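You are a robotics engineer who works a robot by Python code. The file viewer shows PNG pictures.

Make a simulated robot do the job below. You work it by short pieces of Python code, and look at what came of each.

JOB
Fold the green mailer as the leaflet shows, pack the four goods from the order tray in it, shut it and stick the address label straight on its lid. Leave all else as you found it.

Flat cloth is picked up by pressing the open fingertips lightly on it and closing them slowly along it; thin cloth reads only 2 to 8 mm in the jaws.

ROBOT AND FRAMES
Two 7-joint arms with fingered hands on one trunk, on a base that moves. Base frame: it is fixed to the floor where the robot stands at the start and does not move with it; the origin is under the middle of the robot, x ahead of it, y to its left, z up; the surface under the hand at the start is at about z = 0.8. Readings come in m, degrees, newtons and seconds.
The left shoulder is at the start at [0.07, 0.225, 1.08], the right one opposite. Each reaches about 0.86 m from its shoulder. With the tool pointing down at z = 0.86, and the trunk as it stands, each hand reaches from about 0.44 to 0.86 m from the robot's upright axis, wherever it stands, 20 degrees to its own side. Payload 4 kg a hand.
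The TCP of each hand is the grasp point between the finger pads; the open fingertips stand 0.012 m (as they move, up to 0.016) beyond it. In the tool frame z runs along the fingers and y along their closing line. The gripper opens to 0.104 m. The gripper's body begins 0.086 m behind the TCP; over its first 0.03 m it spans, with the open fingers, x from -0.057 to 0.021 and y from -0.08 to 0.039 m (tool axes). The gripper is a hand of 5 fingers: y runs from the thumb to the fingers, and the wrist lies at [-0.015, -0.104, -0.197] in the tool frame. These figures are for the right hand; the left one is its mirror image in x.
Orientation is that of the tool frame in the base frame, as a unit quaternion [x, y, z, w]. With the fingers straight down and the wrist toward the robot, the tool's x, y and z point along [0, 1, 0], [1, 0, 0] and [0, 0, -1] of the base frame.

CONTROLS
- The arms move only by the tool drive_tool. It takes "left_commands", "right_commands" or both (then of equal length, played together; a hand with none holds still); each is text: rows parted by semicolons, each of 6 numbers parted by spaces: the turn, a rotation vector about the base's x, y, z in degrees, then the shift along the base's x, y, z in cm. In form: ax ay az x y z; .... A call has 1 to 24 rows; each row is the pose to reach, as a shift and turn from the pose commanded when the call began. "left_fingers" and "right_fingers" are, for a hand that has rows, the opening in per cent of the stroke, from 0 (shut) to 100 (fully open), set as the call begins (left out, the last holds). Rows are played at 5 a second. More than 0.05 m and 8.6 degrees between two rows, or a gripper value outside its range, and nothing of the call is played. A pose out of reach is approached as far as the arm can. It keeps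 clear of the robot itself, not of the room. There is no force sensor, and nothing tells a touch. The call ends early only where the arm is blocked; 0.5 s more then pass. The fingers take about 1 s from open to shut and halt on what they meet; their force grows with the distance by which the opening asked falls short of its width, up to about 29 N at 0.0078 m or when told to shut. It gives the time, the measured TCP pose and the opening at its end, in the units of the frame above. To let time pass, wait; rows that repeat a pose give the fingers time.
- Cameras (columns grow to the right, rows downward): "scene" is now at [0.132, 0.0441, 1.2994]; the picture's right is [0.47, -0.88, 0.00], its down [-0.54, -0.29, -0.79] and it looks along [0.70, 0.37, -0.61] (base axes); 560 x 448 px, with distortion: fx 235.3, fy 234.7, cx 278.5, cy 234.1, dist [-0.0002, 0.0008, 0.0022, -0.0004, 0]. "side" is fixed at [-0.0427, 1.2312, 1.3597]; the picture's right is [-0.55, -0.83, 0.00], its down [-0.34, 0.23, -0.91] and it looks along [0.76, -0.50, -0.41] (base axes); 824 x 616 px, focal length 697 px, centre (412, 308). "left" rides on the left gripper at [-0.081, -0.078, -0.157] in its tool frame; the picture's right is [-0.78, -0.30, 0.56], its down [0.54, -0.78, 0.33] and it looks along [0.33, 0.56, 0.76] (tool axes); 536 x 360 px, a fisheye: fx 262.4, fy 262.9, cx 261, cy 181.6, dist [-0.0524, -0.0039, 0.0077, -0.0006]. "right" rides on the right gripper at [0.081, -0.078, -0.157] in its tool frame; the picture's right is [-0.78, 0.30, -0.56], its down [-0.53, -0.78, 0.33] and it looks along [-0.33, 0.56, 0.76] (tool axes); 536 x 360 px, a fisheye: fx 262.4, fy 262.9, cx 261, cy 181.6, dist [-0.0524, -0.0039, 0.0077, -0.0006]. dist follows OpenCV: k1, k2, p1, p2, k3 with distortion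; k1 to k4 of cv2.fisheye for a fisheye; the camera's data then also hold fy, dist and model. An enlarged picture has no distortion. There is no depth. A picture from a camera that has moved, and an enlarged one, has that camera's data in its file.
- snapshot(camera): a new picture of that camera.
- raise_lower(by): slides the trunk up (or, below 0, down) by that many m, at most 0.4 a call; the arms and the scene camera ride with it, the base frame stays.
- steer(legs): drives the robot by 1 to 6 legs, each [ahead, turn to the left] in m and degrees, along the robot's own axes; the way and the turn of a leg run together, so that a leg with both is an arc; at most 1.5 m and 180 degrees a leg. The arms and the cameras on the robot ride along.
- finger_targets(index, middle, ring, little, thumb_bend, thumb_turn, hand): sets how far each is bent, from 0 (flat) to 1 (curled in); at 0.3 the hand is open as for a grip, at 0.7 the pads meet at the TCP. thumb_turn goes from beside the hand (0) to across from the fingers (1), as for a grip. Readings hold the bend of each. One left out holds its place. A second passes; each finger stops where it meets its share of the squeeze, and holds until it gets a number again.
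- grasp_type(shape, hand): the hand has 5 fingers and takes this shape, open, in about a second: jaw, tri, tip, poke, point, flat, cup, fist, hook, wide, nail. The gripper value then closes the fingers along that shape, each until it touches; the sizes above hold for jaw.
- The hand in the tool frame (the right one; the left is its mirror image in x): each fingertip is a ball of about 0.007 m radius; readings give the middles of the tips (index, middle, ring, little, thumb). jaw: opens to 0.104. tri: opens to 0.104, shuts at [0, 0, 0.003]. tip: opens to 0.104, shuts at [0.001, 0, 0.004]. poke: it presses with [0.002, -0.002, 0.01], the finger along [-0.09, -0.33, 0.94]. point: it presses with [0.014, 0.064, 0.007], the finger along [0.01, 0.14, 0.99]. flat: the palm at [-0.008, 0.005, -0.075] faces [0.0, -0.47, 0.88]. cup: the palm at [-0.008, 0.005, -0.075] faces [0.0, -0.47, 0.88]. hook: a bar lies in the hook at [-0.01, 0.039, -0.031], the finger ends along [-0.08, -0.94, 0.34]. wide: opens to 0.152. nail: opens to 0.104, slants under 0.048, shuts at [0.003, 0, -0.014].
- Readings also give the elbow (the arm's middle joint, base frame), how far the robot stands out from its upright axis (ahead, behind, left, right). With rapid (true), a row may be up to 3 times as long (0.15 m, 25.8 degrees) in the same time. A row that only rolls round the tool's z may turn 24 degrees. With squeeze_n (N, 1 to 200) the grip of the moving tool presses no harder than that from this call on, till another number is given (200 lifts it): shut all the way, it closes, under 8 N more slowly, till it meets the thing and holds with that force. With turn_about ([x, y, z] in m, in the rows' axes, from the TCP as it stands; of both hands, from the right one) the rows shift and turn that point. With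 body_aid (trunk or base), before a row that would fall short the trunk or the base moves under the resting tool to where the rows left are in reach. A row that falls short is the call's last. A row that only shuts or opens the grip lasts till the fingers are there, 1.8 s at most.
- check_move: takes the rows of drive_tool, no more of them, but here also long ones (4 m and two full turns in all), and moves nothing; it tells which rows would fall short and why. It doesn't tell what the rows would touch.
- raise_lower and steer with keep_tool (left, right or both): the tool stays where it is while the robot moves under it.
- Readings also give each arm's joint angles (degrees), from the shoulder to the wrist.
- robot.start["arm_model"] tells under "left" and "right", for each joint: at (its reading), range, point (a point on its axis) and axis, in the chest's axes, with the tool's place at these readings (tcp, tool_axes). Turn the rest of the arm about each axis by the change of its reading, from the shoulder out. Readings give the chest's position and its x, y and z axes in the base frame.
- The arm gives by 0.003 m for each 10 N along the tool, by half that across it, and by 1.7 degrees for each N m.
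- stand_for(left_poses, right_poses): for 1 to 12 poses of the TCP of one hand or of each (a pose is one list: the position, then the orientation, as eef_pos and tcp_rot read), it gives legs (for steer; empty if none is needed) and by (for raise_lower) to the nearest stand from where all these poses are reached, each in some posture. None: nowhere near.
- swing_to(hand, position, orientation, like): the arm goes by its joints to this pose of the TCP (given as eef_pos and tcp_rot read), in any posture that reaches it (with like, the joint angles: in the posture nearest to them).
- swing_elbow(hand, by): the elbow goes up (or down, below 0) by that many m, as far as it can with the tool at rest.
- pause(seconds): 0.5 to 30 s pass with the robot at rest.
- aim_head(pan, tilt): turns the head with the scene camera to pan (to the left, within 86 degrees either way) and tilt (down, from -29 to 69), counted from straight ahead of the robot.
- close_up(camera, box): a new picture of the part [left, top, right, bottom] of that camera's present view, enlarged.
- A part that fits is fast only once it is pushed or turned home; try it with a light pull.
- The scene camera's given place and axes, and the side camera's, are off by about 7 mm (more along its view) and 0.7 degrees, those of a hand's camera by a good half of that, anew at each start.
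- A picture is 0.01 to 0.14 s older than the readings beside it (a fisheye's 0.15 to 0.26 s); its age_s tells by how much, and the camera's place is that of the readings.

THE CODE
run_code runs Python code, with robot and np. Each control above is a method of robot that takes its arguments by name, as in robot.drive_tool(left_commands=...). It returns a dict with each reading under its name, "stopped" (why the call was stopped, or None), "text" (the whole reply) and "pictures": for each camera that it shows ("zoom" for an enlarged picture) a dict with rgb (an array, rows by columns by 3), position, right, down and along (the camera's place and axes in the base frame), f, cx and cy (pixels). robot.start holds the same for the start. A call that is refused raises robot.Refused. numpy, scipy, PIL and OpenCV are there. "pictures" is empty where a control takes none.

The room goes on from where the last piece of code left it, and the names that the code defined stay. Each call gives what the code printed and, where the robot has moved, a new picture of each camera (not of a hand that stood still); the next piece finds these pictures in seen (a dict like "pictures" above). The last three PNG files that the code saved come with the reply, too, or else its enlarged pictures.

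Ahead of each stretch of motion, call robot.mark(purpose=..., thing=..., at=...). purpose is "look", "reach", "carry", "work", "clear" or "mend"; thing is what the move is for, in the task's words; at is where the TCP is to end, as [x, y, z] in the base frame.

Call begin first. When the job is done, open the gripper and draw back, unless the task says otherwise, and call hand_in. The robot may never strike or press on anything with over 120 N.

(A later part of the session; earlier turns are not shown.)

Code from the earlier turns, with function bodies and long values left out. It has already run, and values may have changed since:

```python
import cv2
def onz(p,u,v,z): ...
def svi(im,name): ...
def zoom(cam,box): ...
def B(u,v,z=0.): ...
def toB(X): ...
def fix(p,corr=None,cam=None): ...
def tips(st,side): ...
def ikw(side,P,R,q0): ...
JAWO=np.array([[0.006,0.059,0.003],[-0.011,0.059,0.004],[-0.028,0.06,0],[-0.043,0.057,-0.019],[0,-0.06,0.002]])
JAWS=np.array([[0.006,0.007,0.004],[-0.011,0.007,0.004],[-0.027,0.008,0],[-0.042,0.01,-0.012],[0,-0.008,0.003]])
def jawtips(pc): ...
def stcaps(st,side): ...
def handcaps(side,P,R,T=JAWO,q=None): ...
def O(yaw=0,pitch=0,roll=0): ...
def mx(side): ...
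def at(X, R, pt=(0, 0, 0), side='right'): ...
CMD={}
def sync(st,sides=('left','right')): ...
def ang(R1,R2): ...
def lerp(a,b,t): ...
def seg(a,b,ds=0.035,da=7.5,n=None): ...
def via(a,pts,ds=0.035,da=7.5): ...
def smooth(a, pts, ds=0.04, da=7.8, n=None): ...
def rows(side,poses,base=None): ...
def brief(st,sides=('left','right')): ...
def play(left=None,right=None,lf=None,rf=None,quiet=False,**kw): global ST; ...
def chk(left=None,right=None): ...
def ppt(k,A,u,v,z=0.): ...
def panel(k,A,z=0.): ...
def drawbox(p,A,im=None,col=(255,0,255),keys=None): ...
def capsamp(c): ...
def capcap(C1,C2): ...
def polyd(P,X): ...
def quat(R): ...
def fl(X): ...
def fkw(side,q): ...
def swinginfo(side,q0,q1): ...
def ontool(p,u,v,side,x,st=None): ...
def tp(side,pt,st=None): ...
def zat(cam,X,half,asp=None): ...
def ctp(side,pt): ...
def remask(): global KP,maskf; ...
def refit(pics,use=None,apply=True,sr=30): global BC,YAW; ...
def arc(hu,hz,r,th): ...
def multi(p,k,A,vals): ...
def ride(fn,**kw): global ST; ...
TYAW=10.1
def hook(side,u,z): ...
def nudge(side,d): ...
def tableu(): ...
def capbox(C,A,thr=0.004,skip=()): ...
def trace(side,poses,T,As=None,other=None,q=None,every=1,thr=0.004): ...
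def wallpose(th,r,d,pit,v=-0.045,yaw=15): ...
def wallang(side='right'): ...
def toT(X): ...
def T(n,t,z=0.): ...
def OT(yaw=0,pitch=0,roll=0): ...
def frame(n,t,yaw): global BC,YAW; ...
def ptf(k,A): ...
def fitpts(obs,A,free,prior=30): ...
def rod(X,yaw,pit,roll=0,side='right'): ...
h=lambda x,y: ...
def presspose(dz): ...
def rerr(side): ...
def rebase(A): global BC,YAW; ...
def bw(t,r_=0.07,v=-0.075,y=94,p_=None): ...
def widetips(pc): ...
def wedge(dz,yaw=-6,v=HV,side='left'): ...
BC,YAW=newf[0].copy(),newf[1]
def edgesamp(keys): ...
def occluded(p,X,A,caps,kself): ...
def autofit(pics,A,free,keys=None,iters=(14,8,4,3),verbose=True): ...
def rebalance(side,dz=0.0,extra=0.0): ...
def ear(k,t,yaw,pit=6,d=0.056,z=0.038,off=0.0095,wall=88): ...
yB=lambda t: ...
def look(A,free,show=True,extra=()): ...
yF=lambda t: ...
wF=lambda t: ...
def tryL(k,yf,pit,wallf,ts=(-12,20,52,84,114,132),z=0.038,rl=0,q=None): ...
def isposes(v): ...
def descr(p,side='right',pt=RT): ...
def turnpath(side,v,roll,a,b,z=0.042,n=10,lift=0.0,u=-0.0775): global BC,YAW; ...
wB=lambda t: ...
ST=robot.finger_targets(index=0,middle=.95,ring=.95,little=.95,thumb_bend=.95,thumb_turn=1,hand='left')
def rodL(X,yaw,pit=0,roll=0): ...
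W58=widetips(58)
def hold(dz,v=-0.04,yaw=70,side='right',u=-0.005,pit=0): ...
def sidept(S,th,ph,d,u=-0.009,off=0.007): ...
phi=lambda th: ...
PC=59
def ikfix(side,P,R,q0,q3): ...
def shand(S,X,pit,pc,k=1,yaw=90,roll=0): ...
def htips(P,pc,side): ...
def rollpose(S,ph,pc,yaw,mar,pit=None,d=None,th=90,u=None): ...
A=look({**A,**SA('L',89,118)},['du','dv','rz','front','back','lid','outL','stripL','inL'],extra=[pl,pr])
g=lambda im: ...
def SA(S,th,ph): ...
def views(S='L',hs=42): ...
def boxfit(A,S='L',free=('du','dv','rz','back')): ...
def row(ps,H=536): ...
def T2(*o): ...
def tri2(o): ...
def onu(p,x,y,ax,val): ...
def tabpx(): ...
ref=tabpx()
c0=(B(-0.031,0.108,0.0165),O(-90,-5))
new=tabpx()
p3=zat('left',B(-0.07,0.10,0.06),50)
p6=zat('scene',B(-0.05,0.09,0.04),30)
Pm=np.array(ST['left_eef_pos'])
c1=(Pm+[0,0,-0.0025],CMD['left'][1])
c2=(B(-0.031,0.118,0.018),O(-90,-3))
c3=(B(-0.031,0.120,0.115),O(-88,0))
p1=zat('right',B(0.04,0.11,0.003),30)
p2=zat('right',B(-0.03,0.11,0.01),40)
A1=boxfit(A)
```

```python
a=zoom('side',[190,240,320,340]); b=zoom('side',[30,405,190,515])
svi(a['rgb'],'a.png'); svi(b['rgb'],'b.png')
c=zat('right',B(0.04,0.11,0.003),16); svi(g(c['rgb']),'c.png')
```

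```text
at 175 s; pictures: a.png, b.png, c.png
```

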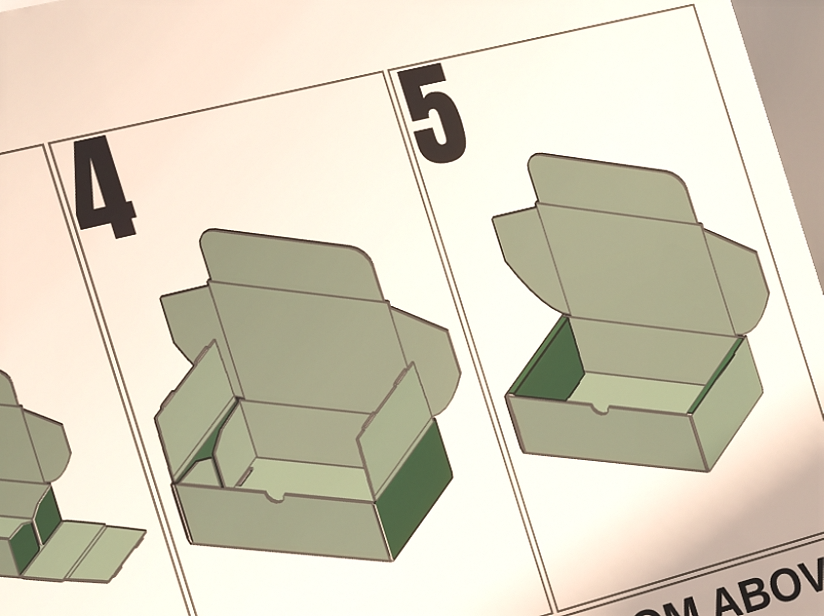

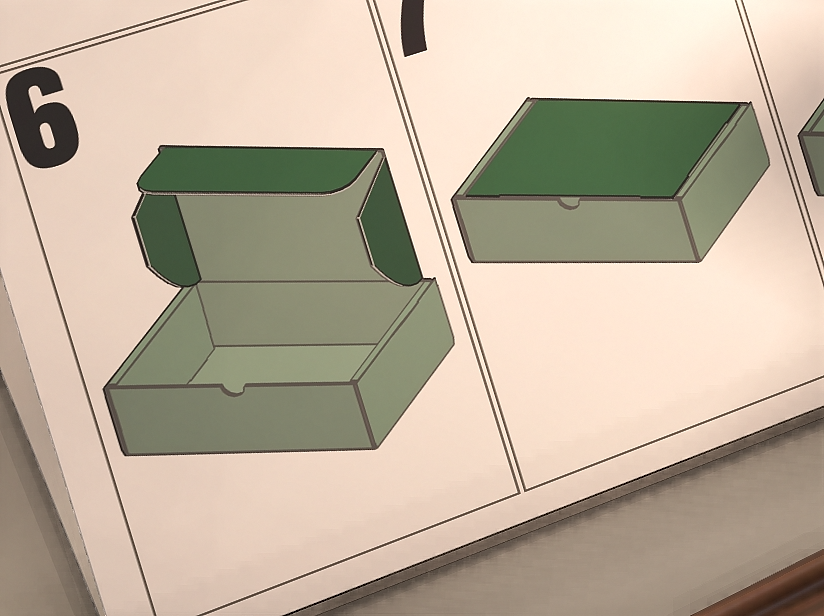

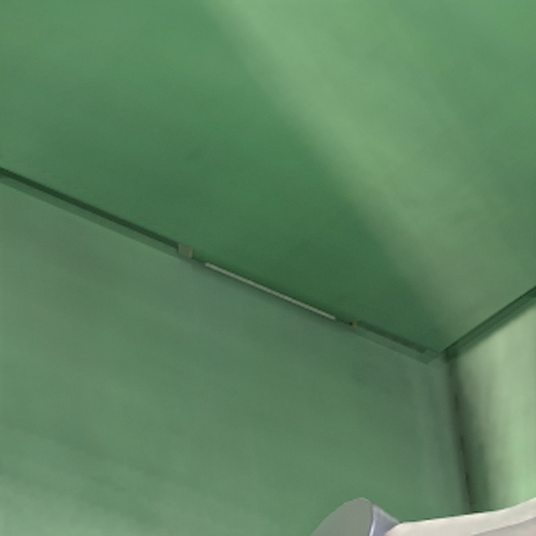

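```python
n0,t0=toT(B(0,0))[:2]; y0=YAW-TYAW
PINR=(B(-0.0775,-0.03,0.042),O(0,0,20))
r0=(CMD['right'][0]+[0,0,0.03],CMD['right'][1])
Ra=[lerp(CMD['right'],r0,0.7)]
Rb=smooth(Ra[-1],[(B(-0.02,-0.04,0.105),O(50,0,4)),(B(-0.079,-0.045,0.122),O(4,0,18)),PINR],da=8.2)
lw=(T(0.02,0.27,0.13),OT(-72,0))
La=smooth(CMD['left'],[lw])
P=turnpath('right',-0.03,20,(n0,t0,y0),(0.097,0.008,-35),n=14,lift=0.003,u=-0.0775)[1:]
qq=np.array(ST['left_joint angles']); LC=[]
for p in La: qq,_,_=ikw('left',*p,qq); LC.append(handcaps('left',*p,widetips(58),qq))
print(len(Rb),len(La))
q=trace('right',Ra+Rb,widetips(42),A,other=LC,thr=0.008); trace('left',La,widetips(58),A,thr=0.01)
trace('right',P,widetips(0),{},other=LC[-1],q=q,every=4,thr=-1)
print(robot.check_move(right_commands=rows('right',Ra+Rb+P[::2]))['text'][:200])
```

```text
10 6
0 [ 62  11 -60  51  91 -82 -79]  (0.063, 'f0a', 'f1b') {}
1 [ 63  14 -58  58  91 -82 -68]  (0.088, 'f0a', 'f1b') {}
2 [ 64  18 -57  63  90 -81 -58]  (0.125, 'f0a', 'f1b') {}
3 [ 63  21 -56  68  90 -80 -48]  (0.161, 'f0a', 'f1a') {}
4 [ 62  24 -55  73  89 -78 -39]  (0.201, 'f0a', 'f1a') {}
5 [ 61  27 -54  78  88 -75 -30]  (0.242, 'f0a', 'f1a') {}
6 [ 59  30 -53  83  86 -73 -21]  (0.251, 'f0a', 'f1a') {}
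7 [ 57  32 -53  87  83 -71 -12]  (0.26, 'f0a', 'f1a') {}
8 [ 54  35 -52  91  80 -68  -4]  (0.269, 'f0a', 'f1a') {}
9 [ 50  36 -53  93  76 -64   3]  (0.277, 'f0a', 'f1a') {}
10 [ 46  36 -54  92  74 -60   3]  (0.276, 'f0a', 'f0b') {}
0 [ 45  42 -47 120  59 -76  10]   {}
1 [ 43  48 -44 119  67 -73   0]   {'dustL': ('f3a', 4.2)}
2 [ 42  53 -41 116  75 -71 -10]   {'dustL': ('f3a', -9.6)}
3 [ 41  57 -38 113  83 -71 -21]   {'dustL': ('f2a', -4.3)}
4 [ 40  60 -35 109  90 -73 -32]   {}
5 [ 39  62 -33 104  96 -76 -43]   {}
0 [ 45  36 -53  97  67 -59  13]  (0.277, 'f0a', 'f0b') {}
4 [ 36  33 -52 111  38 -66  50]  (0.257, 'f0a', 'f0b') {}
8 [ 31  22 -54 116  12 -83  74]  (0.2, 'cam', 'f0a') {}
12 [  30    8  -58  111   -7 -100   92]  (0.138, 'cam', 'f0a') {}
13 [  30    4  -59  108  -10 -103   95]  (0.122, 'cam', 'f0a') {}
every row is in reach
right fingertips at the last pose, as now bent (base frame): [[0.507, 0.51, 0.845], [0.499, 0.496, 0.839], [0.496, 0.478, 0.837], [0.49, 0.46, 0.847], [0.406, 0.538, 0.843]]
at 175 s; pictures: scene, side
```

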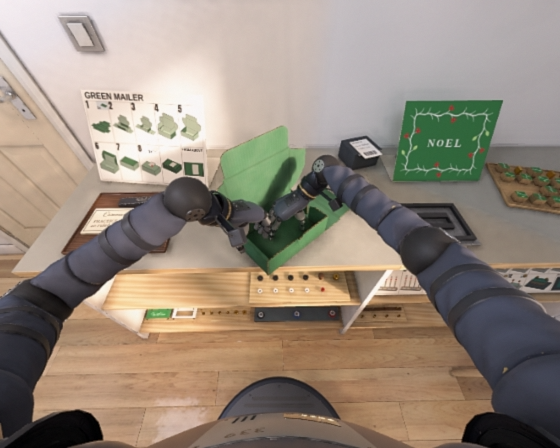

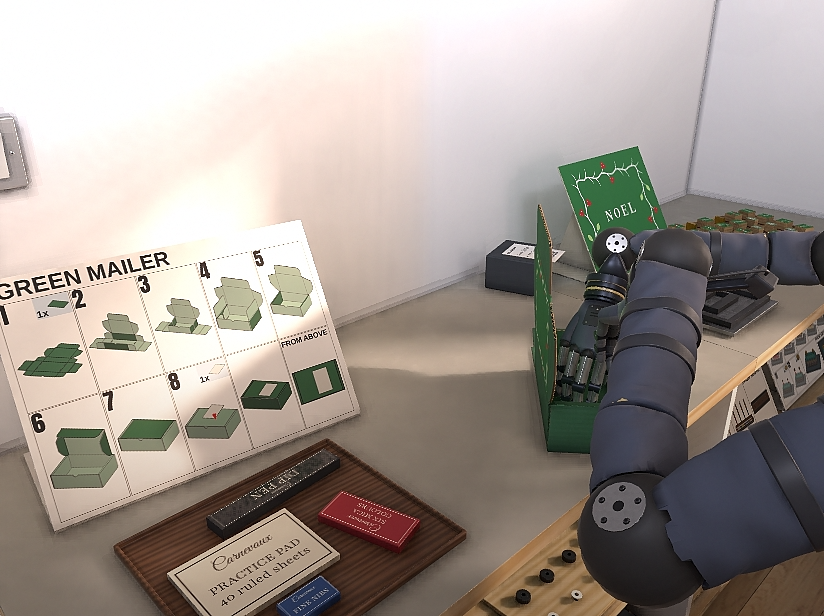

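```python
lw=(T(-0.045,0.225,0.13),OT(-72,0))
La=smooth(CMD['left'],[(B(-0.03,0.22,0.125),O(-98,0)),lw])
qq=np.array(ST['left_joint angles']); LC=[]
for p in La: qq,_,_=ikw('left',*p,qq); LC.append(handcaps('left',*p,widetips(58),qq))
trace('left',La,widetips(58),A,thr=0.015)
trace('right',P,widetips(0),{},other=LC[-1],q=q,every=4,thr=-1)
bad=any('dustL' in capbox(C,A,0.008) for C in LC)
if not bad:
    robot.mark(purpose='reach',thing='front wall of the mailer',at=list(map(float,PINR[0])))
    ok=play(left=La[:1],right=Ra,quiet=True) and play(left=La[1:],right=Rb,rf=42,lf=58)
    A1=boxfit(A); print(toB(tips(ST,'right')))
```

```text
0 [ 43  43 -48 125  56 -77  15]   {}
1 [ 41  51 -45 129  63 -74   9]   {}
2 [ 38  59 -41 130  73 -69  -2]   {}
3 [ 35  65 -37 126  84 -67 -16]   {}
4 [ 33  69 -34 121  94 -68 -31]   {}
0 [ 45  36 -53  97  67 -59  13]  (0.253, 'f0a', 'f2b') {}
4 [ 36  33 -52 111  38 -66  50]  (0.204, 'cam', 'f0a') {}
8 [ 31  22 -54 116  12 -83  74]  (0.141, 'cam', 'f0a') {}
12 [  30    8  -58  111   -7 -100   92]  (0.081, 'cam', 'f0a') {}
13 [  30    4  -59  108  -10 -103   95]  (0.067, 'cam', 'f0a') {}
left B [0.0418 0.2829 0.1284] err mm [-0.6  1.2 -1.6] ang 0.3 w 0.0886 q [ 34  70 -36 122  94 -67 -31] bend [0.36, 0.36, 0.36, 0.37, 0.36, 0.98]
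right B [-0.0778 -0.0283  0.043 ] err mm [-0.3  1.7  1. ] ang 0.2 w 0.065 q [ 47  37 -55  92  75 -58   4] bend [0.45, 0.46, 0.45, 0.46, 0.45, 0.99]
n [50, 37] med 0.39 {'front': 90.5, 'back': 86.9, 'earBR': 86.2, 'earFR': 87.3, 'earBL': 90.0, 'earFL': 90.0, 'lid': 0.0, 'outL': 90.0, 'stripL': 90.0, 'inL': 90.0, 'du': -0.2, 'dv': -0.3, 'rz': -0.1}
[[-0.0391 -0.0216  0.0415]
 [-0.0393 -0.0373  0.0351]
 [-0.0379 -0.0537  0.0337]
 [-0.0354 -0.0735  0.0398]
 [-0.1176 -0.0268  0.0406]]
at 179 s; pictures: scene, right, left, side, 631_zoom.png, 633_zoom.png
```

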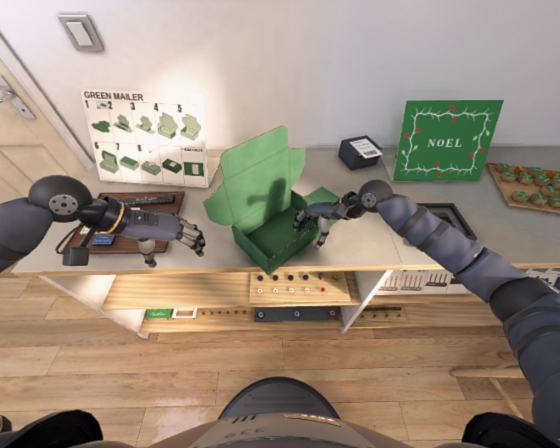

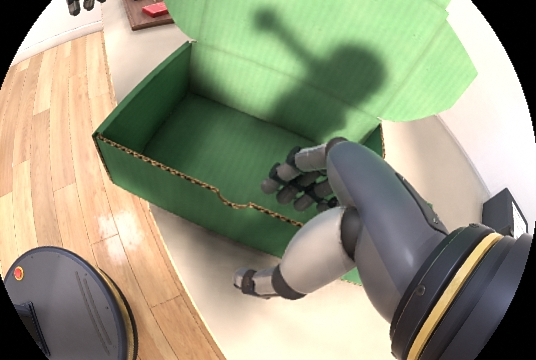

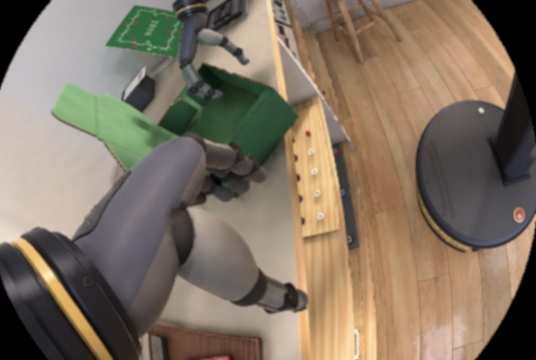

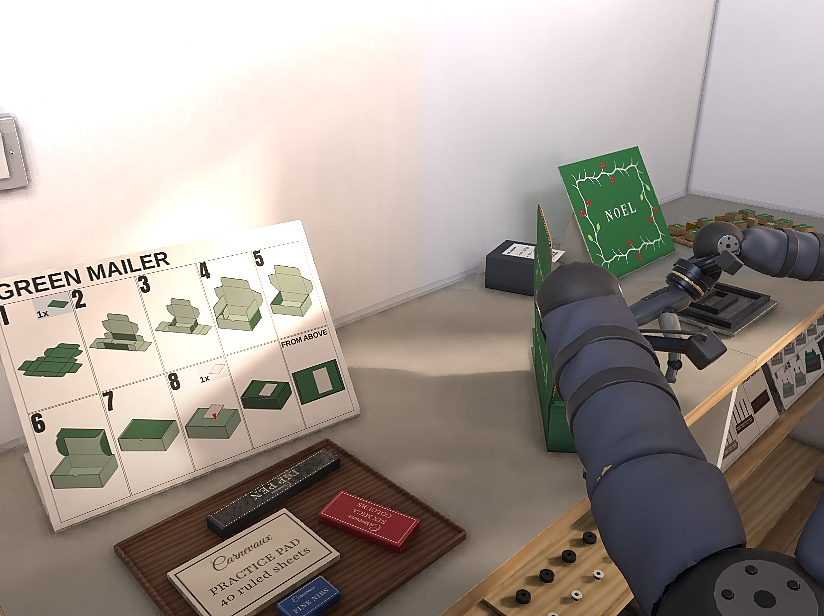

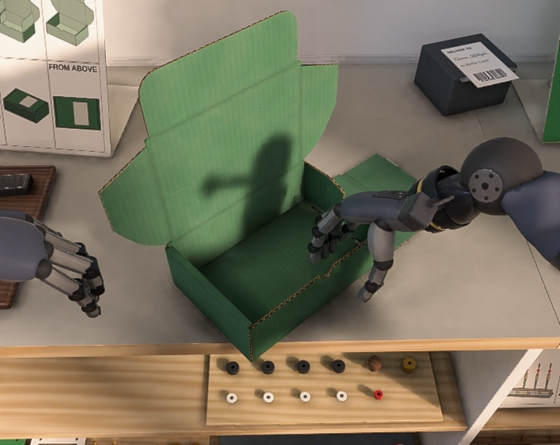

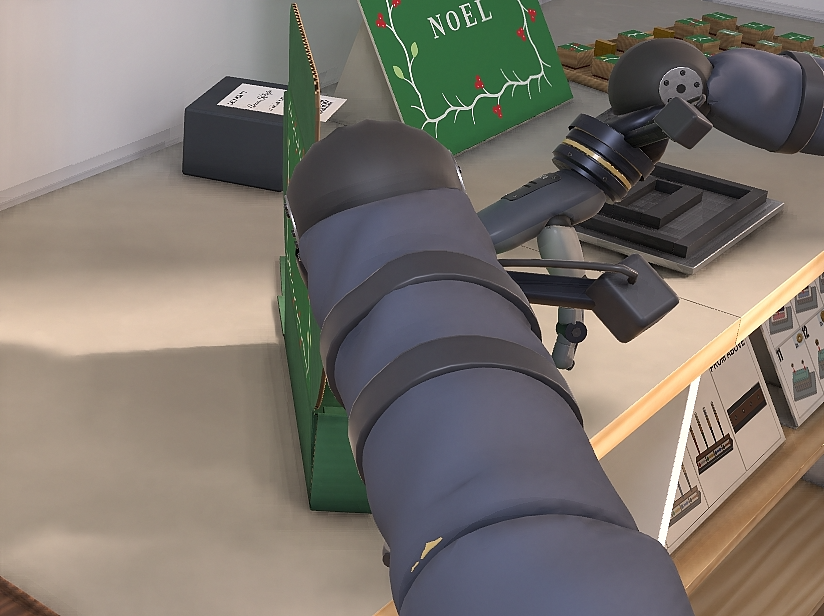

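```python
robot.mark(purpose='reach',thing='front wall of the mailer',at=list(map(float,PINR[0])))
play(right=[PINR]*2,rf=0,squeeze_n=20)
if ST['right_width']<0.01:
    robot.mark(purpose='carry',thing='mailer',at=list(map(float,P[-1][0])))
    play(right=P)
    frame(0.096,0.008,-38)
    A=look(A,['du','dv','rz','front','back'])
```

```text
right B [-0.0782 -0.0285  0.043 ] err mm [-0.7  1.5  1. ] ang 0.1 w 0.0003 q [ 48  37 -56  92  75 -58   4] bend [0.7, 0.71, 0.71, 0.72, 0.69, 1.0]
right B [-0.0418  0.0932  0.0433] err mm [-0.8  0.4  1.3] ang 0.3 w 0.0003 q [  33    6  -62  108   -8 -104   99] bend [0.69, 0.71, 0.71, 0.72, 0.7, 1.0]
n [79, 66] med 0.76 {'front': 89.6, 'back': 86.8, 'earBR': 86.2, 'earFR': 87.3, 'earBL': 90.0, 'earFL': 90.0, 'lid': 0.0, 'outL': 90.0, 'stripL': 90.0, 'inL': 90.0, 'du': -0.5, 'dv': -4.8, 'rz': -0.9}
at 185 s; pictures: scene, right, side, a.png, b.png
```

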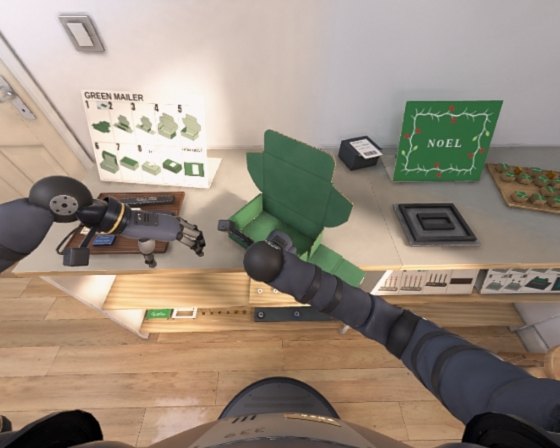

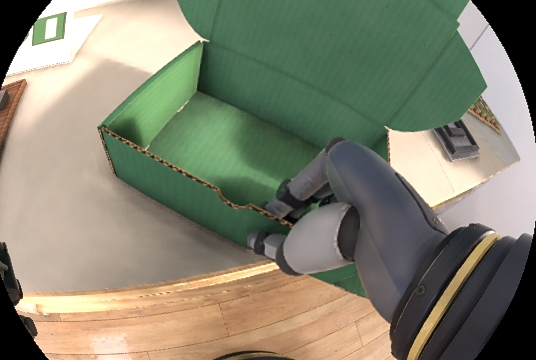

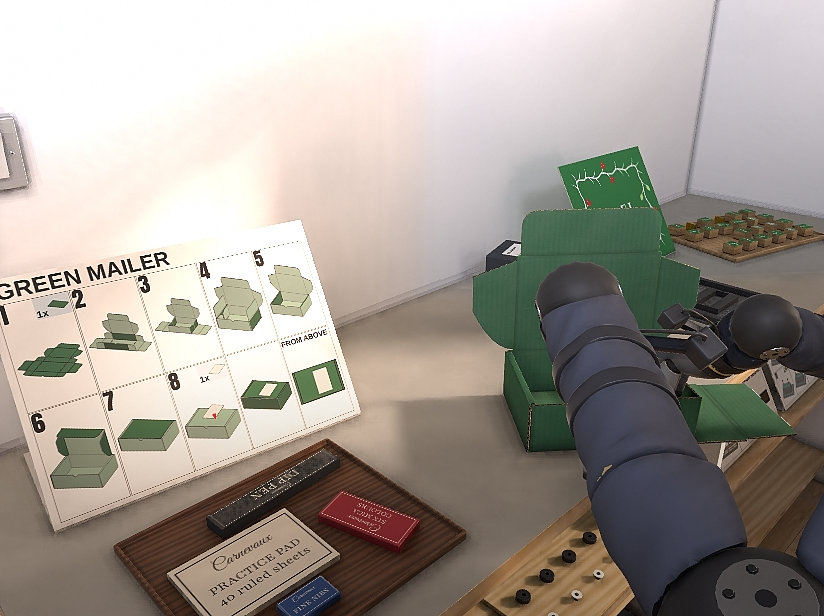

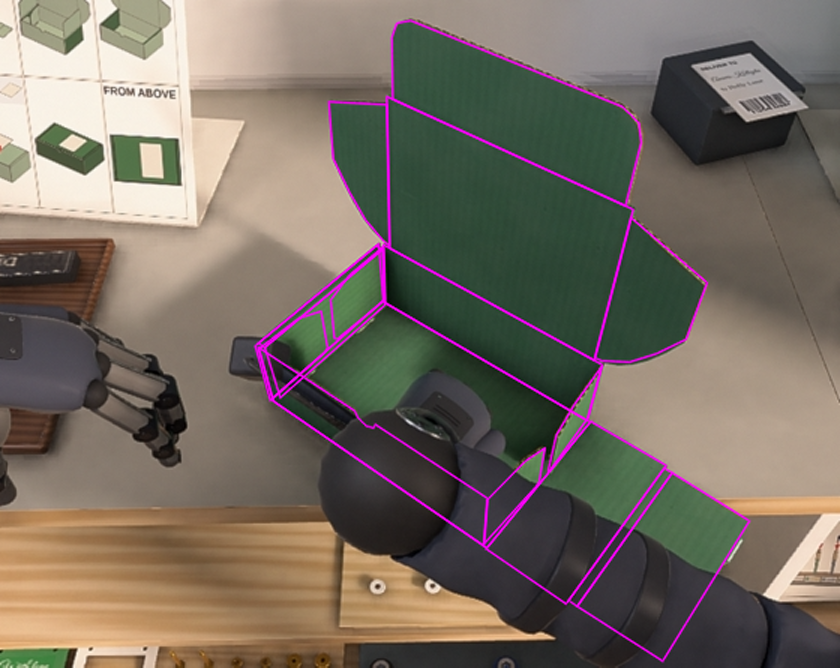

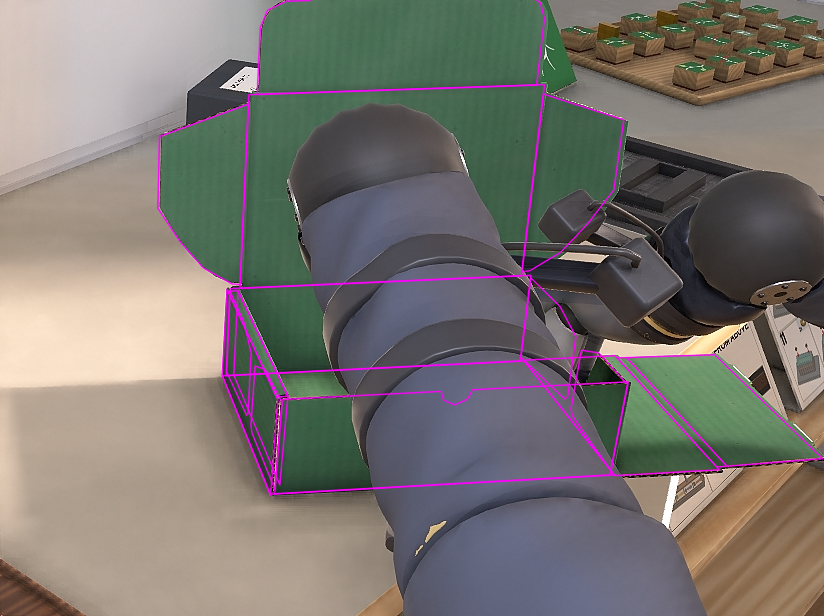

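```python
rebase(A); A={k:v for k,v in A.items() if k not in('du','dv','rz')}
pz=fix({**seen['scene'],'cam':'scene'}); print('stool',toT(onz(pz,530,368,0.62)).round(2),toT(onz(pz,530,368,0.45)).round(2))
UM=-0.022
r1=(B(-0.074,-0.05,0.115),O(6,0,14)); r1b=(B(-0.025,-0.13,0.125),O(45,0,4)); r2=(B(0.0,-0.27,0.10),O(88,10))
undR=shand('R',(UM,-0.252,-0.041),52,PC,yaw=114); outR=shand('R',(-0.005,-0.308,-0.044),50,PC,yaw=113); out0R=shand('R',(0.02,-0.305,0.03),30,PC,yaw=108)
Ra=smooth(CMD['right'],[r1,r1b,r2],da=8.2); Rb=smooth(r2,[out0R,outR,undR],ds=0.034,da=8.2)
hu=hold(0.10,side='left'); h1=hold(0.004,side='left'); h2=hold(-0.009,side='left')
La=[CMD['left']]*4+smooth(CMD['left'],[(B(-0.03,0.15,0.125),O(-55,0)),hu]); Lb=seg(hu,h1,n=4)+seg(h1,h2,n=2)
print(len(Ra),len(Rb),len(La),len(Lb))
qq=np.array(ST['left_joint angles']); LC=[]
for p in La+Lb: qq,_,_=ikw('left',*p,qq); LC.append(handcaps('left',*p,W58,qq))
q=trace('right',Ra+Rb,widetips(PC),A,other=LC,thr=0.012); trace('left',La[4:]+Lb,W58,A,thr=0.012)
print(robot.check_move(right_commands=rows('right',Ra+Rb))['text'][:200]); print(robot.check_move(left_commands=rows('left',La+Lb))['text'][:100])
```

```text
centre n,t [0.0927 0.0045] yaw -38.9
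stool [-0.24 -0.72 -0.18] [-0.22 -0.88 -0.35]
12 8 12 6
0 [  36    5  -60  111   -4 -112   94]  (0.084, 'cam', 'palm') {}
1 [  24   -5  -44  116  -20 -112   65]  (0.108, 'cam', 'palm') {}
2 [  24   -4  -40  120  -17 -112   54]  (0.13, 'cam', 'palm') {}
3 [  24    0  -37  123  -10 -112   47]  (0.151, 'cam', 'palm') {}
4 [  24    4  -34  126   -3 -110   41]  (0.173, 'cam', 'palm') {}
5 [  23    8  -31  129    5 -108   34]  (0.191, 'f0a', 'f0a') {}
6 [  21   13  -27  132   13 -105   27]  (0.191, 'f0a', 'f0a') {}
7 [  18   18  -22  135   22 -100   20]  (0.198, 'f0a', 'f0a') {}
8 [ 14  23 -16 136  31 -95  13]  (0.208, 'f0a', 'f0a') {}
9 [  9  28 -10 137  41 -89   4]  (0.212, 'f0a', 'f0a') {}
10 [  3  32  -3 137  52 -85  -7]  (0.202, 'f0a', 'f0a') {}
11 [ -2  35   4 135  62 -82 -19]  (0.19, 'f1a', 'f0a') {}
12 [-10  33  12 130  72 -77 -36]  (0.213, 'f2b', 'f0a') {}
13 [-14  31  17 123  83 -77 -52]  (0.232, 'f2b', 'f0a') {}
14 [-16  29  20 114  92 -80 -67]  (0.25, 'f2b', 'f0a') {}
15 [-16  27  21 104  99 -85 -80]  (0.266, 'f2b', 'f0a') {}
16 [-14  25  21  93 104 -90 -92]  (0.275, 'f2b', 'f0a') {}
17 [ -11   22   19   82  107  -94 -101]  (0.273, 'f2b', 'f0b') {}
18 [  -8   19   16   76  107  -96 -106]  (0.254, 'f2b', 'f0b') {}
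19 [  -6   16   14   76  106  -94 -105]  (0.225, 'f2b', 'f0b') {'inR': ('f2a', 0.9)}
0 [ 41  61 -39 113  93 -73 -35]   {}
1 [ 47  53 -41 104  92 -78 -40]   {}
2 [ 52  46 -44  95  92 -81 -45]   {}
3 [ 57  39 -46  85  91 -84 -52]   {}
4 [ 61  32 -48  73  91 -87 -59]   {}
5 [ 65  24 -50  64  91 -89 -66]   {}
6 [ 66  20 -52  62  91 -90 -69]   {}
7 [ 65  17 -53  63  90 -90 -69]   {}
8 [ 64  17 -54  62  90 -88 -71]   {}
9 [ 62  16 -55  60  89 -87 -73]   {'inL': ('thb', 11.6)}
10 [ 60  16 -55  58  88 -85 -76]   {'inL': ('thb', 11.6)}
11 [ 59  15 -56  55  88 -83 -78]   {'floor': ('f1b', 3.0), 'stripL': ('tha', 10.9), 'inL': ('tha', 9.8), 'table': ('f1b', 6.0)}
12 [ 59  14 -56  55  87 -83 -79]   {'floor': ('f1b', -3.5), 'stripL': ('tha', 10.4), 'inL': ('tha', 8.9), 'table': ('f1b', -0.5)}
13 [ 58  14 -56  54  87 -82 -80]   {'floor': ('thb', -9.0), 'stripL': ('tha', 10.8), 'inL': ('tha', 8.9), 'table': ('f1b', -7.0)}
every row is in reach
right fingertips at the last pose, as now bent (base frame): [[0.375, 0.28, 0.726], [0.391, 0.278, 0.727], [0.408, 0.274, 0.728], [0.422, 0.262, 0.733], [0.379, 0.272, 0.717]]
every row is in reach
left fingertips at the last pose, as now bent (base frame): [[0.536, 0.508, 0.
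at 185 s; pictures: scene, side
```

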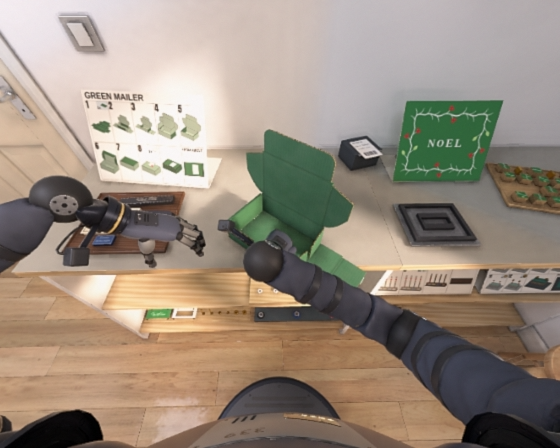

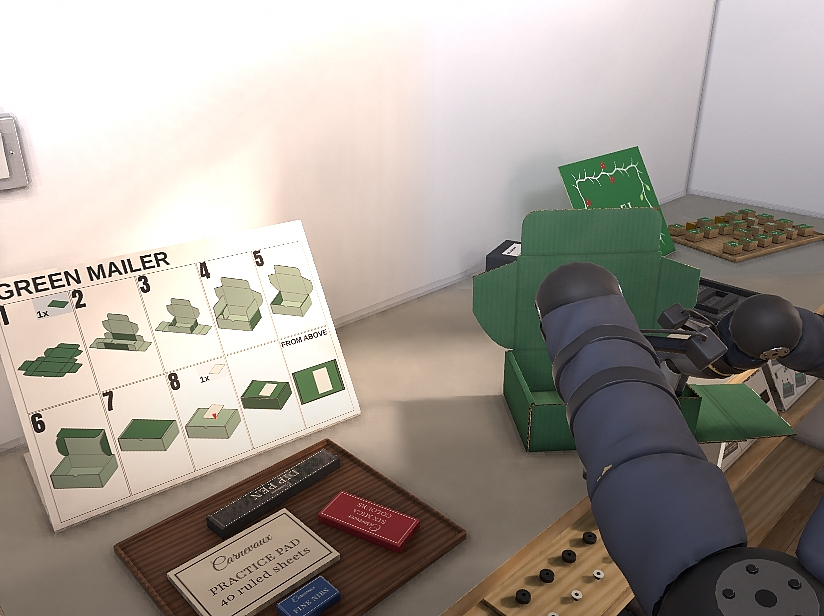

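```python
robot.mark(purpose='reach',thing='right side panel of the mailer',at=list(map(float,r2[0])))
play(left=[CMD['left']]+La,right=[CMD['right']]+Ra,rf=PC,squeeze_n=200)
pl=zat('left',B(0.0,-0.08,0.04),130); pr=zat('right',B(0.0,-0.1,0.04),130)
A=look(A,['du','dv','rz','front','back','earBR','earFR'],extra=[pl,pr]); svi(np.hstack([drawbox(pl,A),drawbox(pr,A)]),'c.png')
```

```text
left B [-0.0044  0.0408  0.1151] err mm [0.6 0.8 1.5] ang 0.3 w 0.0886 q [ 65  17 -53  63  90 -91 -69] bend [0.36, 0.36, 0.36, 0.37, 0.36, 0.98]
right B [-0.0014 -0.2717  0.0995] err mm [-1.4 -1.7 -0.5] ang 0.5 w 0.0914 q [ 31  80 -51 135  66 -35   5] bend [0.36, 0.35, 0.35, 0.36, 0.34, 0.98]
n [109, 45, 39, 59] med 0.74 {'front': 90.9, 'back': 86.8, 'earBR': 87.3, 'earFR': 87.0, 'earBL': 90.0, 'earFL': 90.0, 'lid': 0.0, 'outL': 90.0, 'stripL': 90.0, 'inL': 90.0, 'du': 0.5, 'dv': -0.3, 'rz': -0.1}
at 189 s; pictures: scene, right, left, side, a.png, b.png, c.png
```

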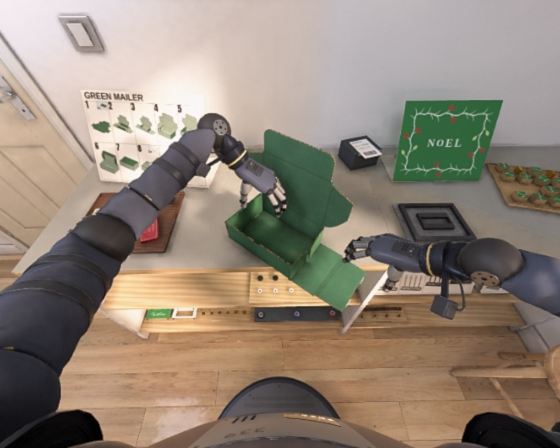

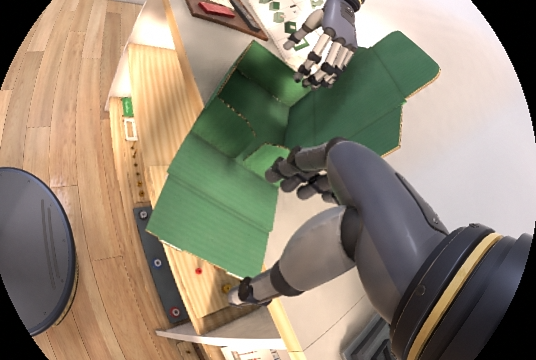

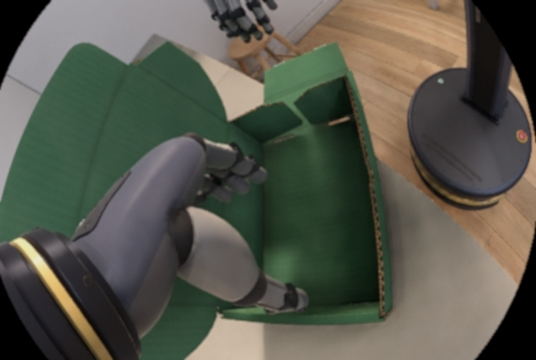

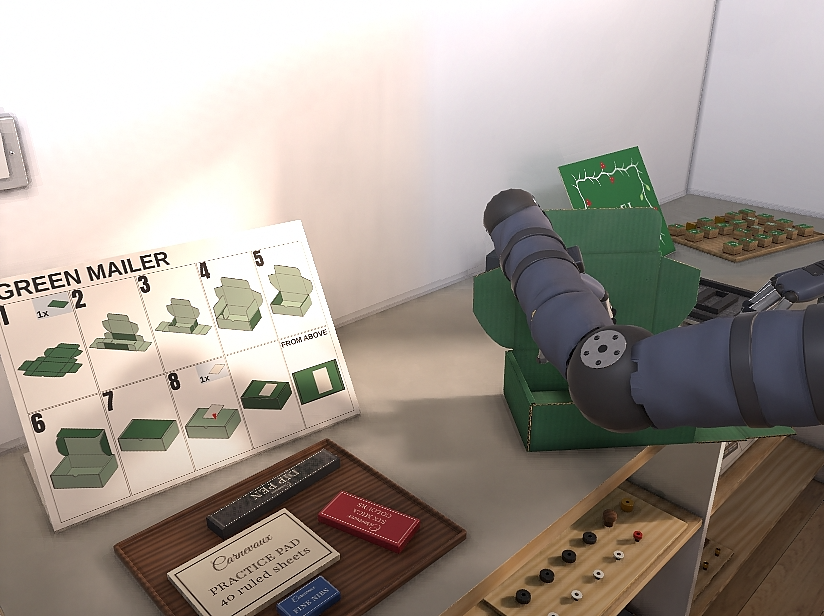

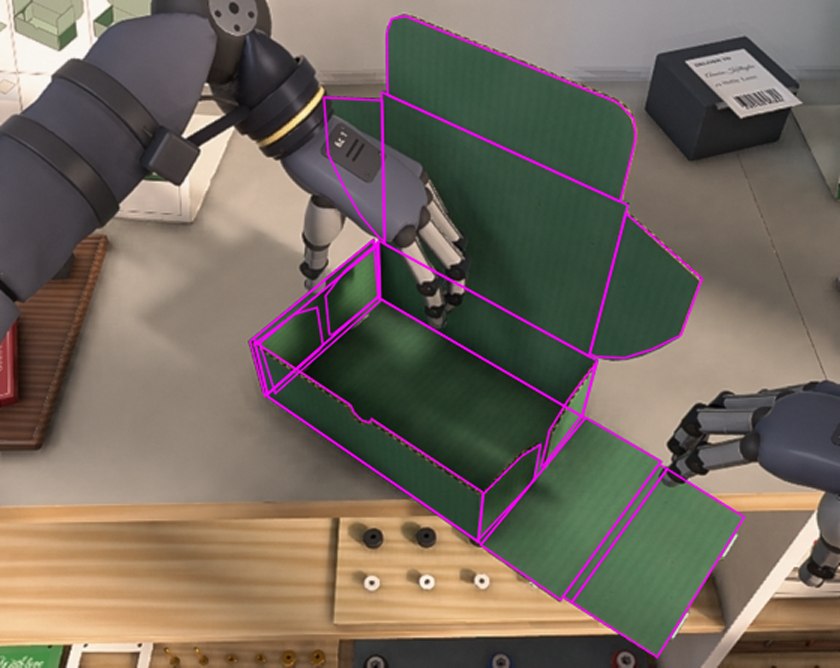

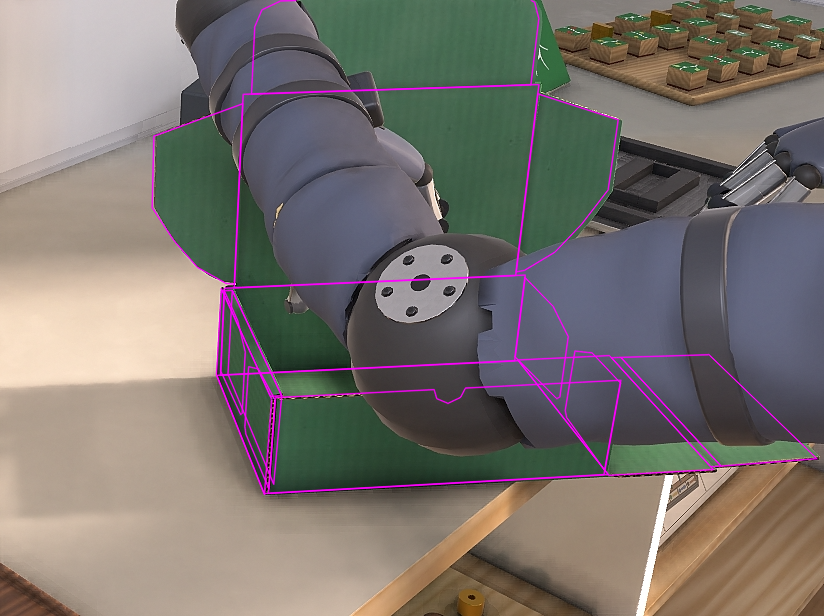

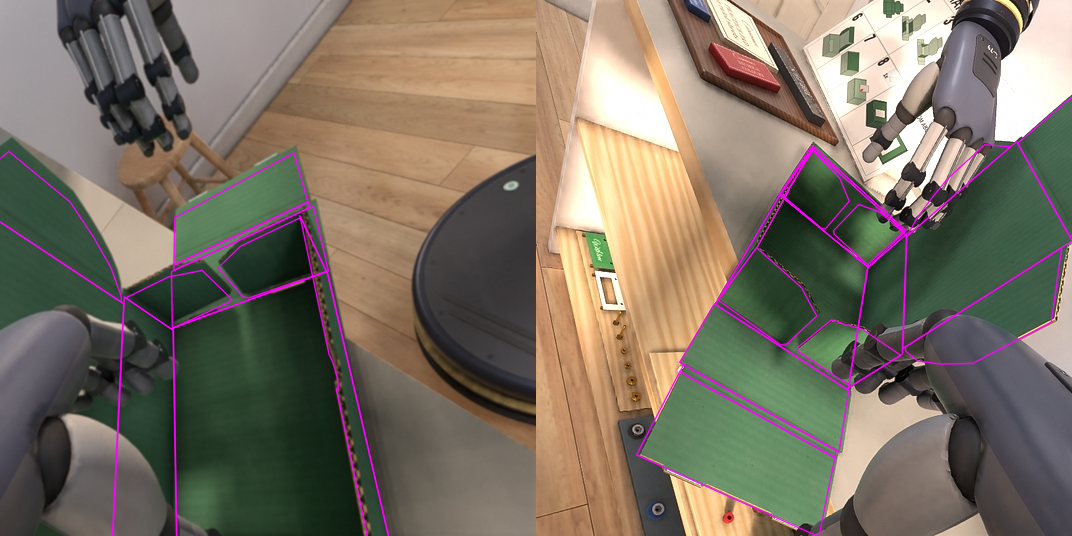

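```python
A={k:v for k,v in A.items() if k not in('du','dv','rz')}
def jawtips(pc):
    a=pc/100; T_=JAWS+(JAWO-JAWS)*a; T_[:,2]+=0.0005*4*a*(1-a); return T_
h2=hold(-0.008,side='left'); h1=hold(0.006,side='left'); Lb=seg(CMD['left'],h1,n=4)+seg(h1,h2,n=2)
undR=shand('R',(UM,-0.252,-0.041),52,PC,yaw=114); Rb=smooth(r2,[out0R,outR,undR],ds=0.034,da=8.2)
robot.mark(purpose='reach',thing='right side panel of the mailer',at=list(map(float,undR[0])))
play(left=Lb,right=Rb); print(rerr('left'),toB(tips(ST,'left'))[[0,1,2,4]],toB(tips(ST,'right'))[[0,1,2,4]])
phR=[(0,0,52,114),(7,4,52,114),(18,9,51,114),(30,12,49,113),(42,14,47,112),(54,16,44,110),(66,18,41,108),(78,20,38,106),(89,23,36,104),(90,37,35,102),(90,50,34,101),(90,63,32,100)]
R1=[shand('R',sidept('R',t,p,0.054,UM),pt,PC,yaw=y) for t,p,pt,y in phR]
phR2=[(78,27,98,0.051),(92,20,96,0.050),(106,13,94,0.0495),(119,6,92,0.049),(128,1,90,0.0485)]
R2=[shand('R',sidept('R',90,p,d,UM),pt,40,yaw=y) for p,pt,y,d in phR2]
R3=[(B(-0.032,-0.106,0.035),O(90,-1)),(B(-0.032,-0.107,0.024),O(90,-3)),(B(-0.032,-0.108,0.0165),O(90,-5))]
for p in R2: print(toB(p[0]).round(4),htips(p,40,'right')[[1,4]].round(3).tolist())
LCn=stcaps(ST,'left')
q=trace('right',R1,widetips(PC),[{**A,**SA('R',t,p)} for t,p,_,_ in phR],other=LCn,every=2); q=trace('right',R2,widetips(40),[{**A,**SA('R',90,p[0])} for p in phR2],other=LCn,q=q); trace('right',R3,widetips(22),[{**A,**SA('R',90,p)} for p in(155,160,163)],other=LCn,q=q)
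print(robot.check_move(right_commands=rows('right',R1+R2+R3))['text'][:100])
A1=boxfit(A,'R')
```

```text
left B [-0.0046  0.0384  0.0116] err mm [ 0.4 -1.6  6. ] ang 1.3 w 0.087 q [ 58  14 -54  54  87 -83 -80] bend [0.36, 0.36, 0.36, 0.37, 0.37, 0.98]
right B [-0.0179 -0.2888 -0.0792] err mm [-0.2 -0.1  0. ] ang 0.1 w 0.0914 q [  -4   42  -23   76  143  -71 -122] bend [0.36, 0.35, 0.35, 0.36, 0.34, 0.98]
[-1.01 -0.83 -0.15] [[ 0.007  -0.0115  0.0091]
 [ 0.0235 -0.0058  0.0091]
 [ 0.0392 -0.0001  0.0131]
 [-0.0216  0.088   0.0072]] [[-0.038  -0.2582 -0.0406]
 [-0.0216 -0.2524 -0.0405]
 [-0.0059 -0.248  -0.0373]
 [-0.0054 -0.3159 -0.1232]]
[-0.0278 -0.1005  0.0816] [[-0.022, -0.064, 0.095], [-0.023, -0.133, 0.062]]
[-0.0289 -0.0989  0.0725] [[-0.022, -0.061, 0.081], [-0.025, -0.134, 0.057]]
[-0.0302 -0.0995  0.0634] [[-0.022, -0.061, 0.067], [-0.028, -0.136, 0.052]]
[-0.0315 -0.1023  0.0568] [[-0.022, -0.064, 0.056], [-0.03, -0.14, 0.05]]
[-0.0328 -0.1052  0.0533] [[-0.022, -0.068, 0.049], [-0.033, -0.144, 0.05]]
0 [  -6   46  -21   83  144  -68 -118]  (0.222, 'f2b', 'f0b') {'inR': ('f0b', -8.0)}
2 [  -9   52  -19   94  146  -62 -112]  (0.209, 'f2b', 'f0a') {'inR': ('f2b', -8.0)}
4 [  -6   58  -19  107  143  -49 -101]  (0.183, 'f2b', 'f0a') {'inR': ('f2b', -6.4)}
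6 [  7  62 -30 116 131 -33 -81]  (0.147, 'f2b', 'f0a') {'inR': ('f2b', -4.8)}
8 [ 26  58 -47 118 104 -25 -50]  (0.103, 'f2b', 'f0a') {'inR': ('f2b', -2.0)}
10 [ 29  54 -51 117  85 -24 -32]  (0.074, 'f2b', 'f0a') {'inR': ('f1b', -1.0)}
11 [ 30  51 -51 117  77 -26 -25]  (0.06, 'f2b', 'f0a') {'inR': ('f1b', -1.0)}
0 [ 31  46 -50 117  63 -35 -11]  (0.048, 'f2b', 'f0a') {'inR': ('f1b', -1.0)}
1 [ 33  43 -51 117  56 -44  -3]  (0.039, 'f2b', 'f0a') {'inR': ('f1b', -1.0)}
2 [ 36  40 -52 117  51 -53   3]  (0.032, 'f2b', 'f0a') {'inR': ('f1b', -1.0)}
3 [ 39  37 -54 116  49 -62   7]  (0.031, 'f2b', 'f0a') {'inR': ('f1b', -1.0)}
4 [ 41  35 -55 115  48 -68  11]  (0.032, 'f2b', 'f0a') {'inR': ('f1b', -1.0)}
0 [ 41  34 -57 113  47 -68  10]  (0.029, 'f2a', 'f0a') {'earFR': ('thb', 2.4), 'outR': ('thb', 1.8), 'inR': ('f1b', -1.4)}
1 [ 41  33 -58 111  47 -69  10]  (0.025, 'f2a', 'f0a') {'earFR': ('thb', 3.5), 'outR': ('thb', 2.8), 'inR': ('f1b', -2.2)}
2 [ 41  33 -59 110  47 -71   9]  (0.025, 'f2a', 'f0a') {'floor': ('f1b', 2.0), 'outR': ('thb', 3.9), 'inR': ('f1b', -2.6)}
every row is in reach
right fingertips at the last pose, as now bent (base frame): [[0.474, 0.489, 0
n [83, 53] med 0.69 {'front': 90.9, 'back': 86.2, 'earBR': 87.3, 'earFR': 87.0, 'earBL': 90.0, 'earFL': 90.0, 'lid': 0.0, 'outL': 90.0, 'stripL': 90.0, 'inL': 90.0, 'du': -2.2, 'dv': -0.5, 'rz': -0.3}
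at 193 s; pictures: scene, right, left, side, 658_zoom.png, 660_zoom.png
```

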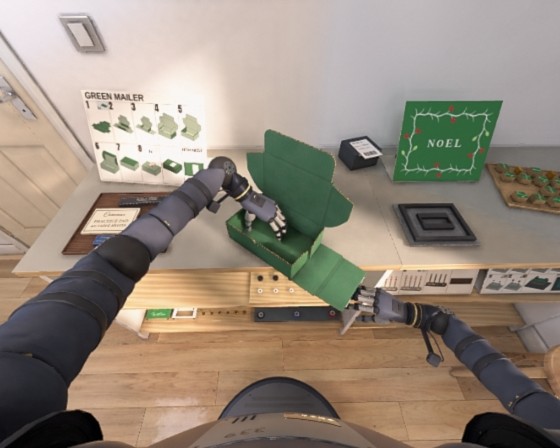

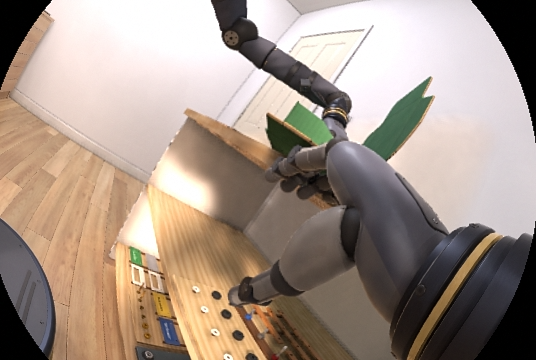

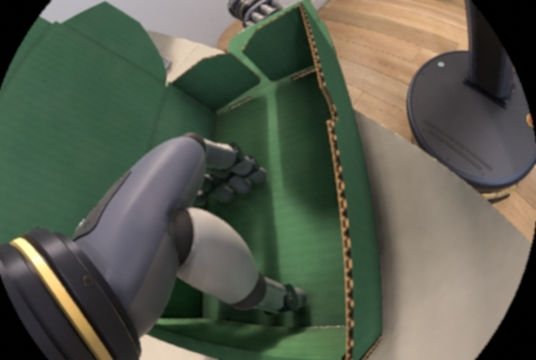

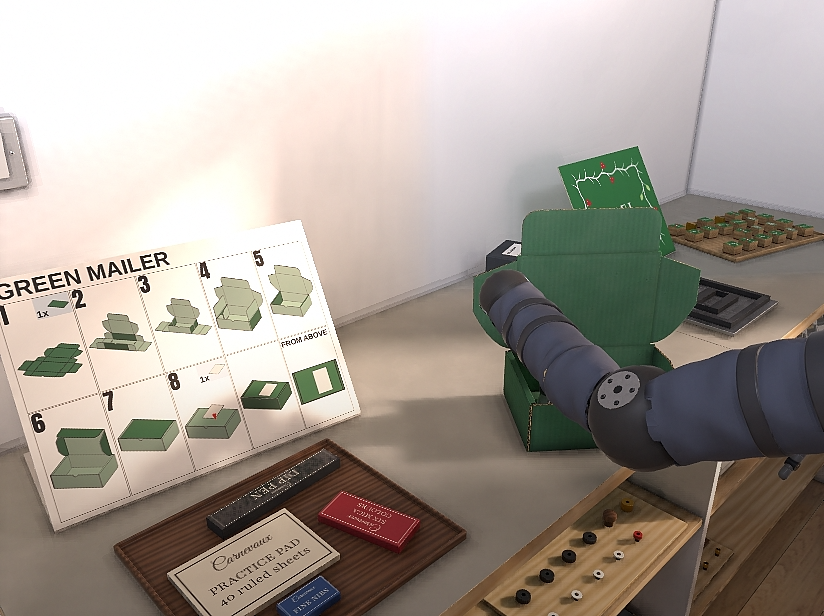

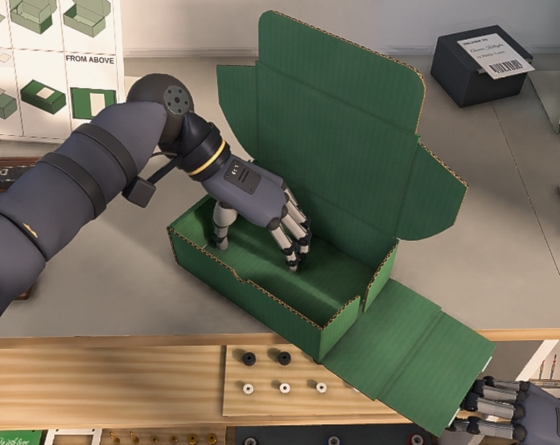

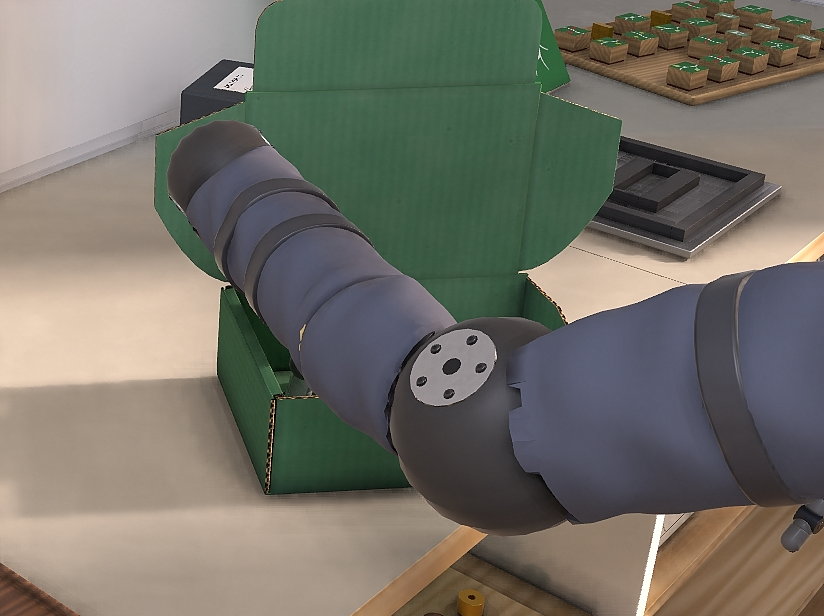

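```python
hb=rebalance('left',dz=-0.002)
robot.mark(purpose='work',thing='right side wall of the mailer',at=list(map(float,R2[-1][0])))
ok=play(left=[hb],right=R1)
ok=ok and play(right=R2,rf=40)
print(rerr('right'),rerr('left'),toB(tips(ST,'right'))[[0,1,2,4]])
def boxfit(A,S='L',free=('du','dv','rz','back')):
    return autofit([zat('scene',B(0,0,0.09),95),zat('side',B(0,0,0.09),150)],A,list(free),keys=['front','back','lid','tuck','dustL','dustR','outL'])
A1=boxfit({**A,**SA('R',90,128)}); ps,pl,pr=views('R')
```

```text
left B [-0.0048  0.0378  0.0109] err mm [ 0.2 -2.2  7.3] ang 0.5 w 0.0867 q [ 58  14 -54  54  87 -83 -80] bend [0.37, 0.38, 0.36, 0.38, 0.36, 0.98]
right B [-0.0251 -0.1161  0.0852] err mm [-0.4  0.   0.1] ang 0.8 w 0.0912 q [ 30  51 -52 116  78 -25 -26] bend [0.36, 0.36, 0.35, 0.37, 0.34, 0.98]
right B [-0.0339 -0.1055  0.0557] err mm [-1.1 -0.2  2.4] ang 0.4 w 0.0616 q [ 42  36 -57 115  48 -68  12] bend [0.46, 0.47, 0.47, 0.47, 0.47, 1.0]
[ 0.28  0.09 -0.27] [ 0.52 -0.12 -0.03] [[-0.0408 -0.0668  0.0526]
 [-0.023  -0.0688  0.0522]
 [-0.007  -0.0669  0.0558]
 [-0.034  -0.145   0.0515]]
n [70, 41] med 0.67 {'front': 90.9, 'back': 86.9, 'earBR': 87.3, 'earFR': 87.0, 'earBL': 90.0, 'earFL': 90.0, 'lid': 0.0, 'outL': 90.0, 'stripL': 90.0, 'inL': 90.0, 'outR': 90.0, 'stripR': 88.0, 'inR': 40.0, 'du': 0.9, 'dv': -0.7, 'rz': 0.1}
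at 197 s; pictures: scene, right, side, a.png, c.png
```

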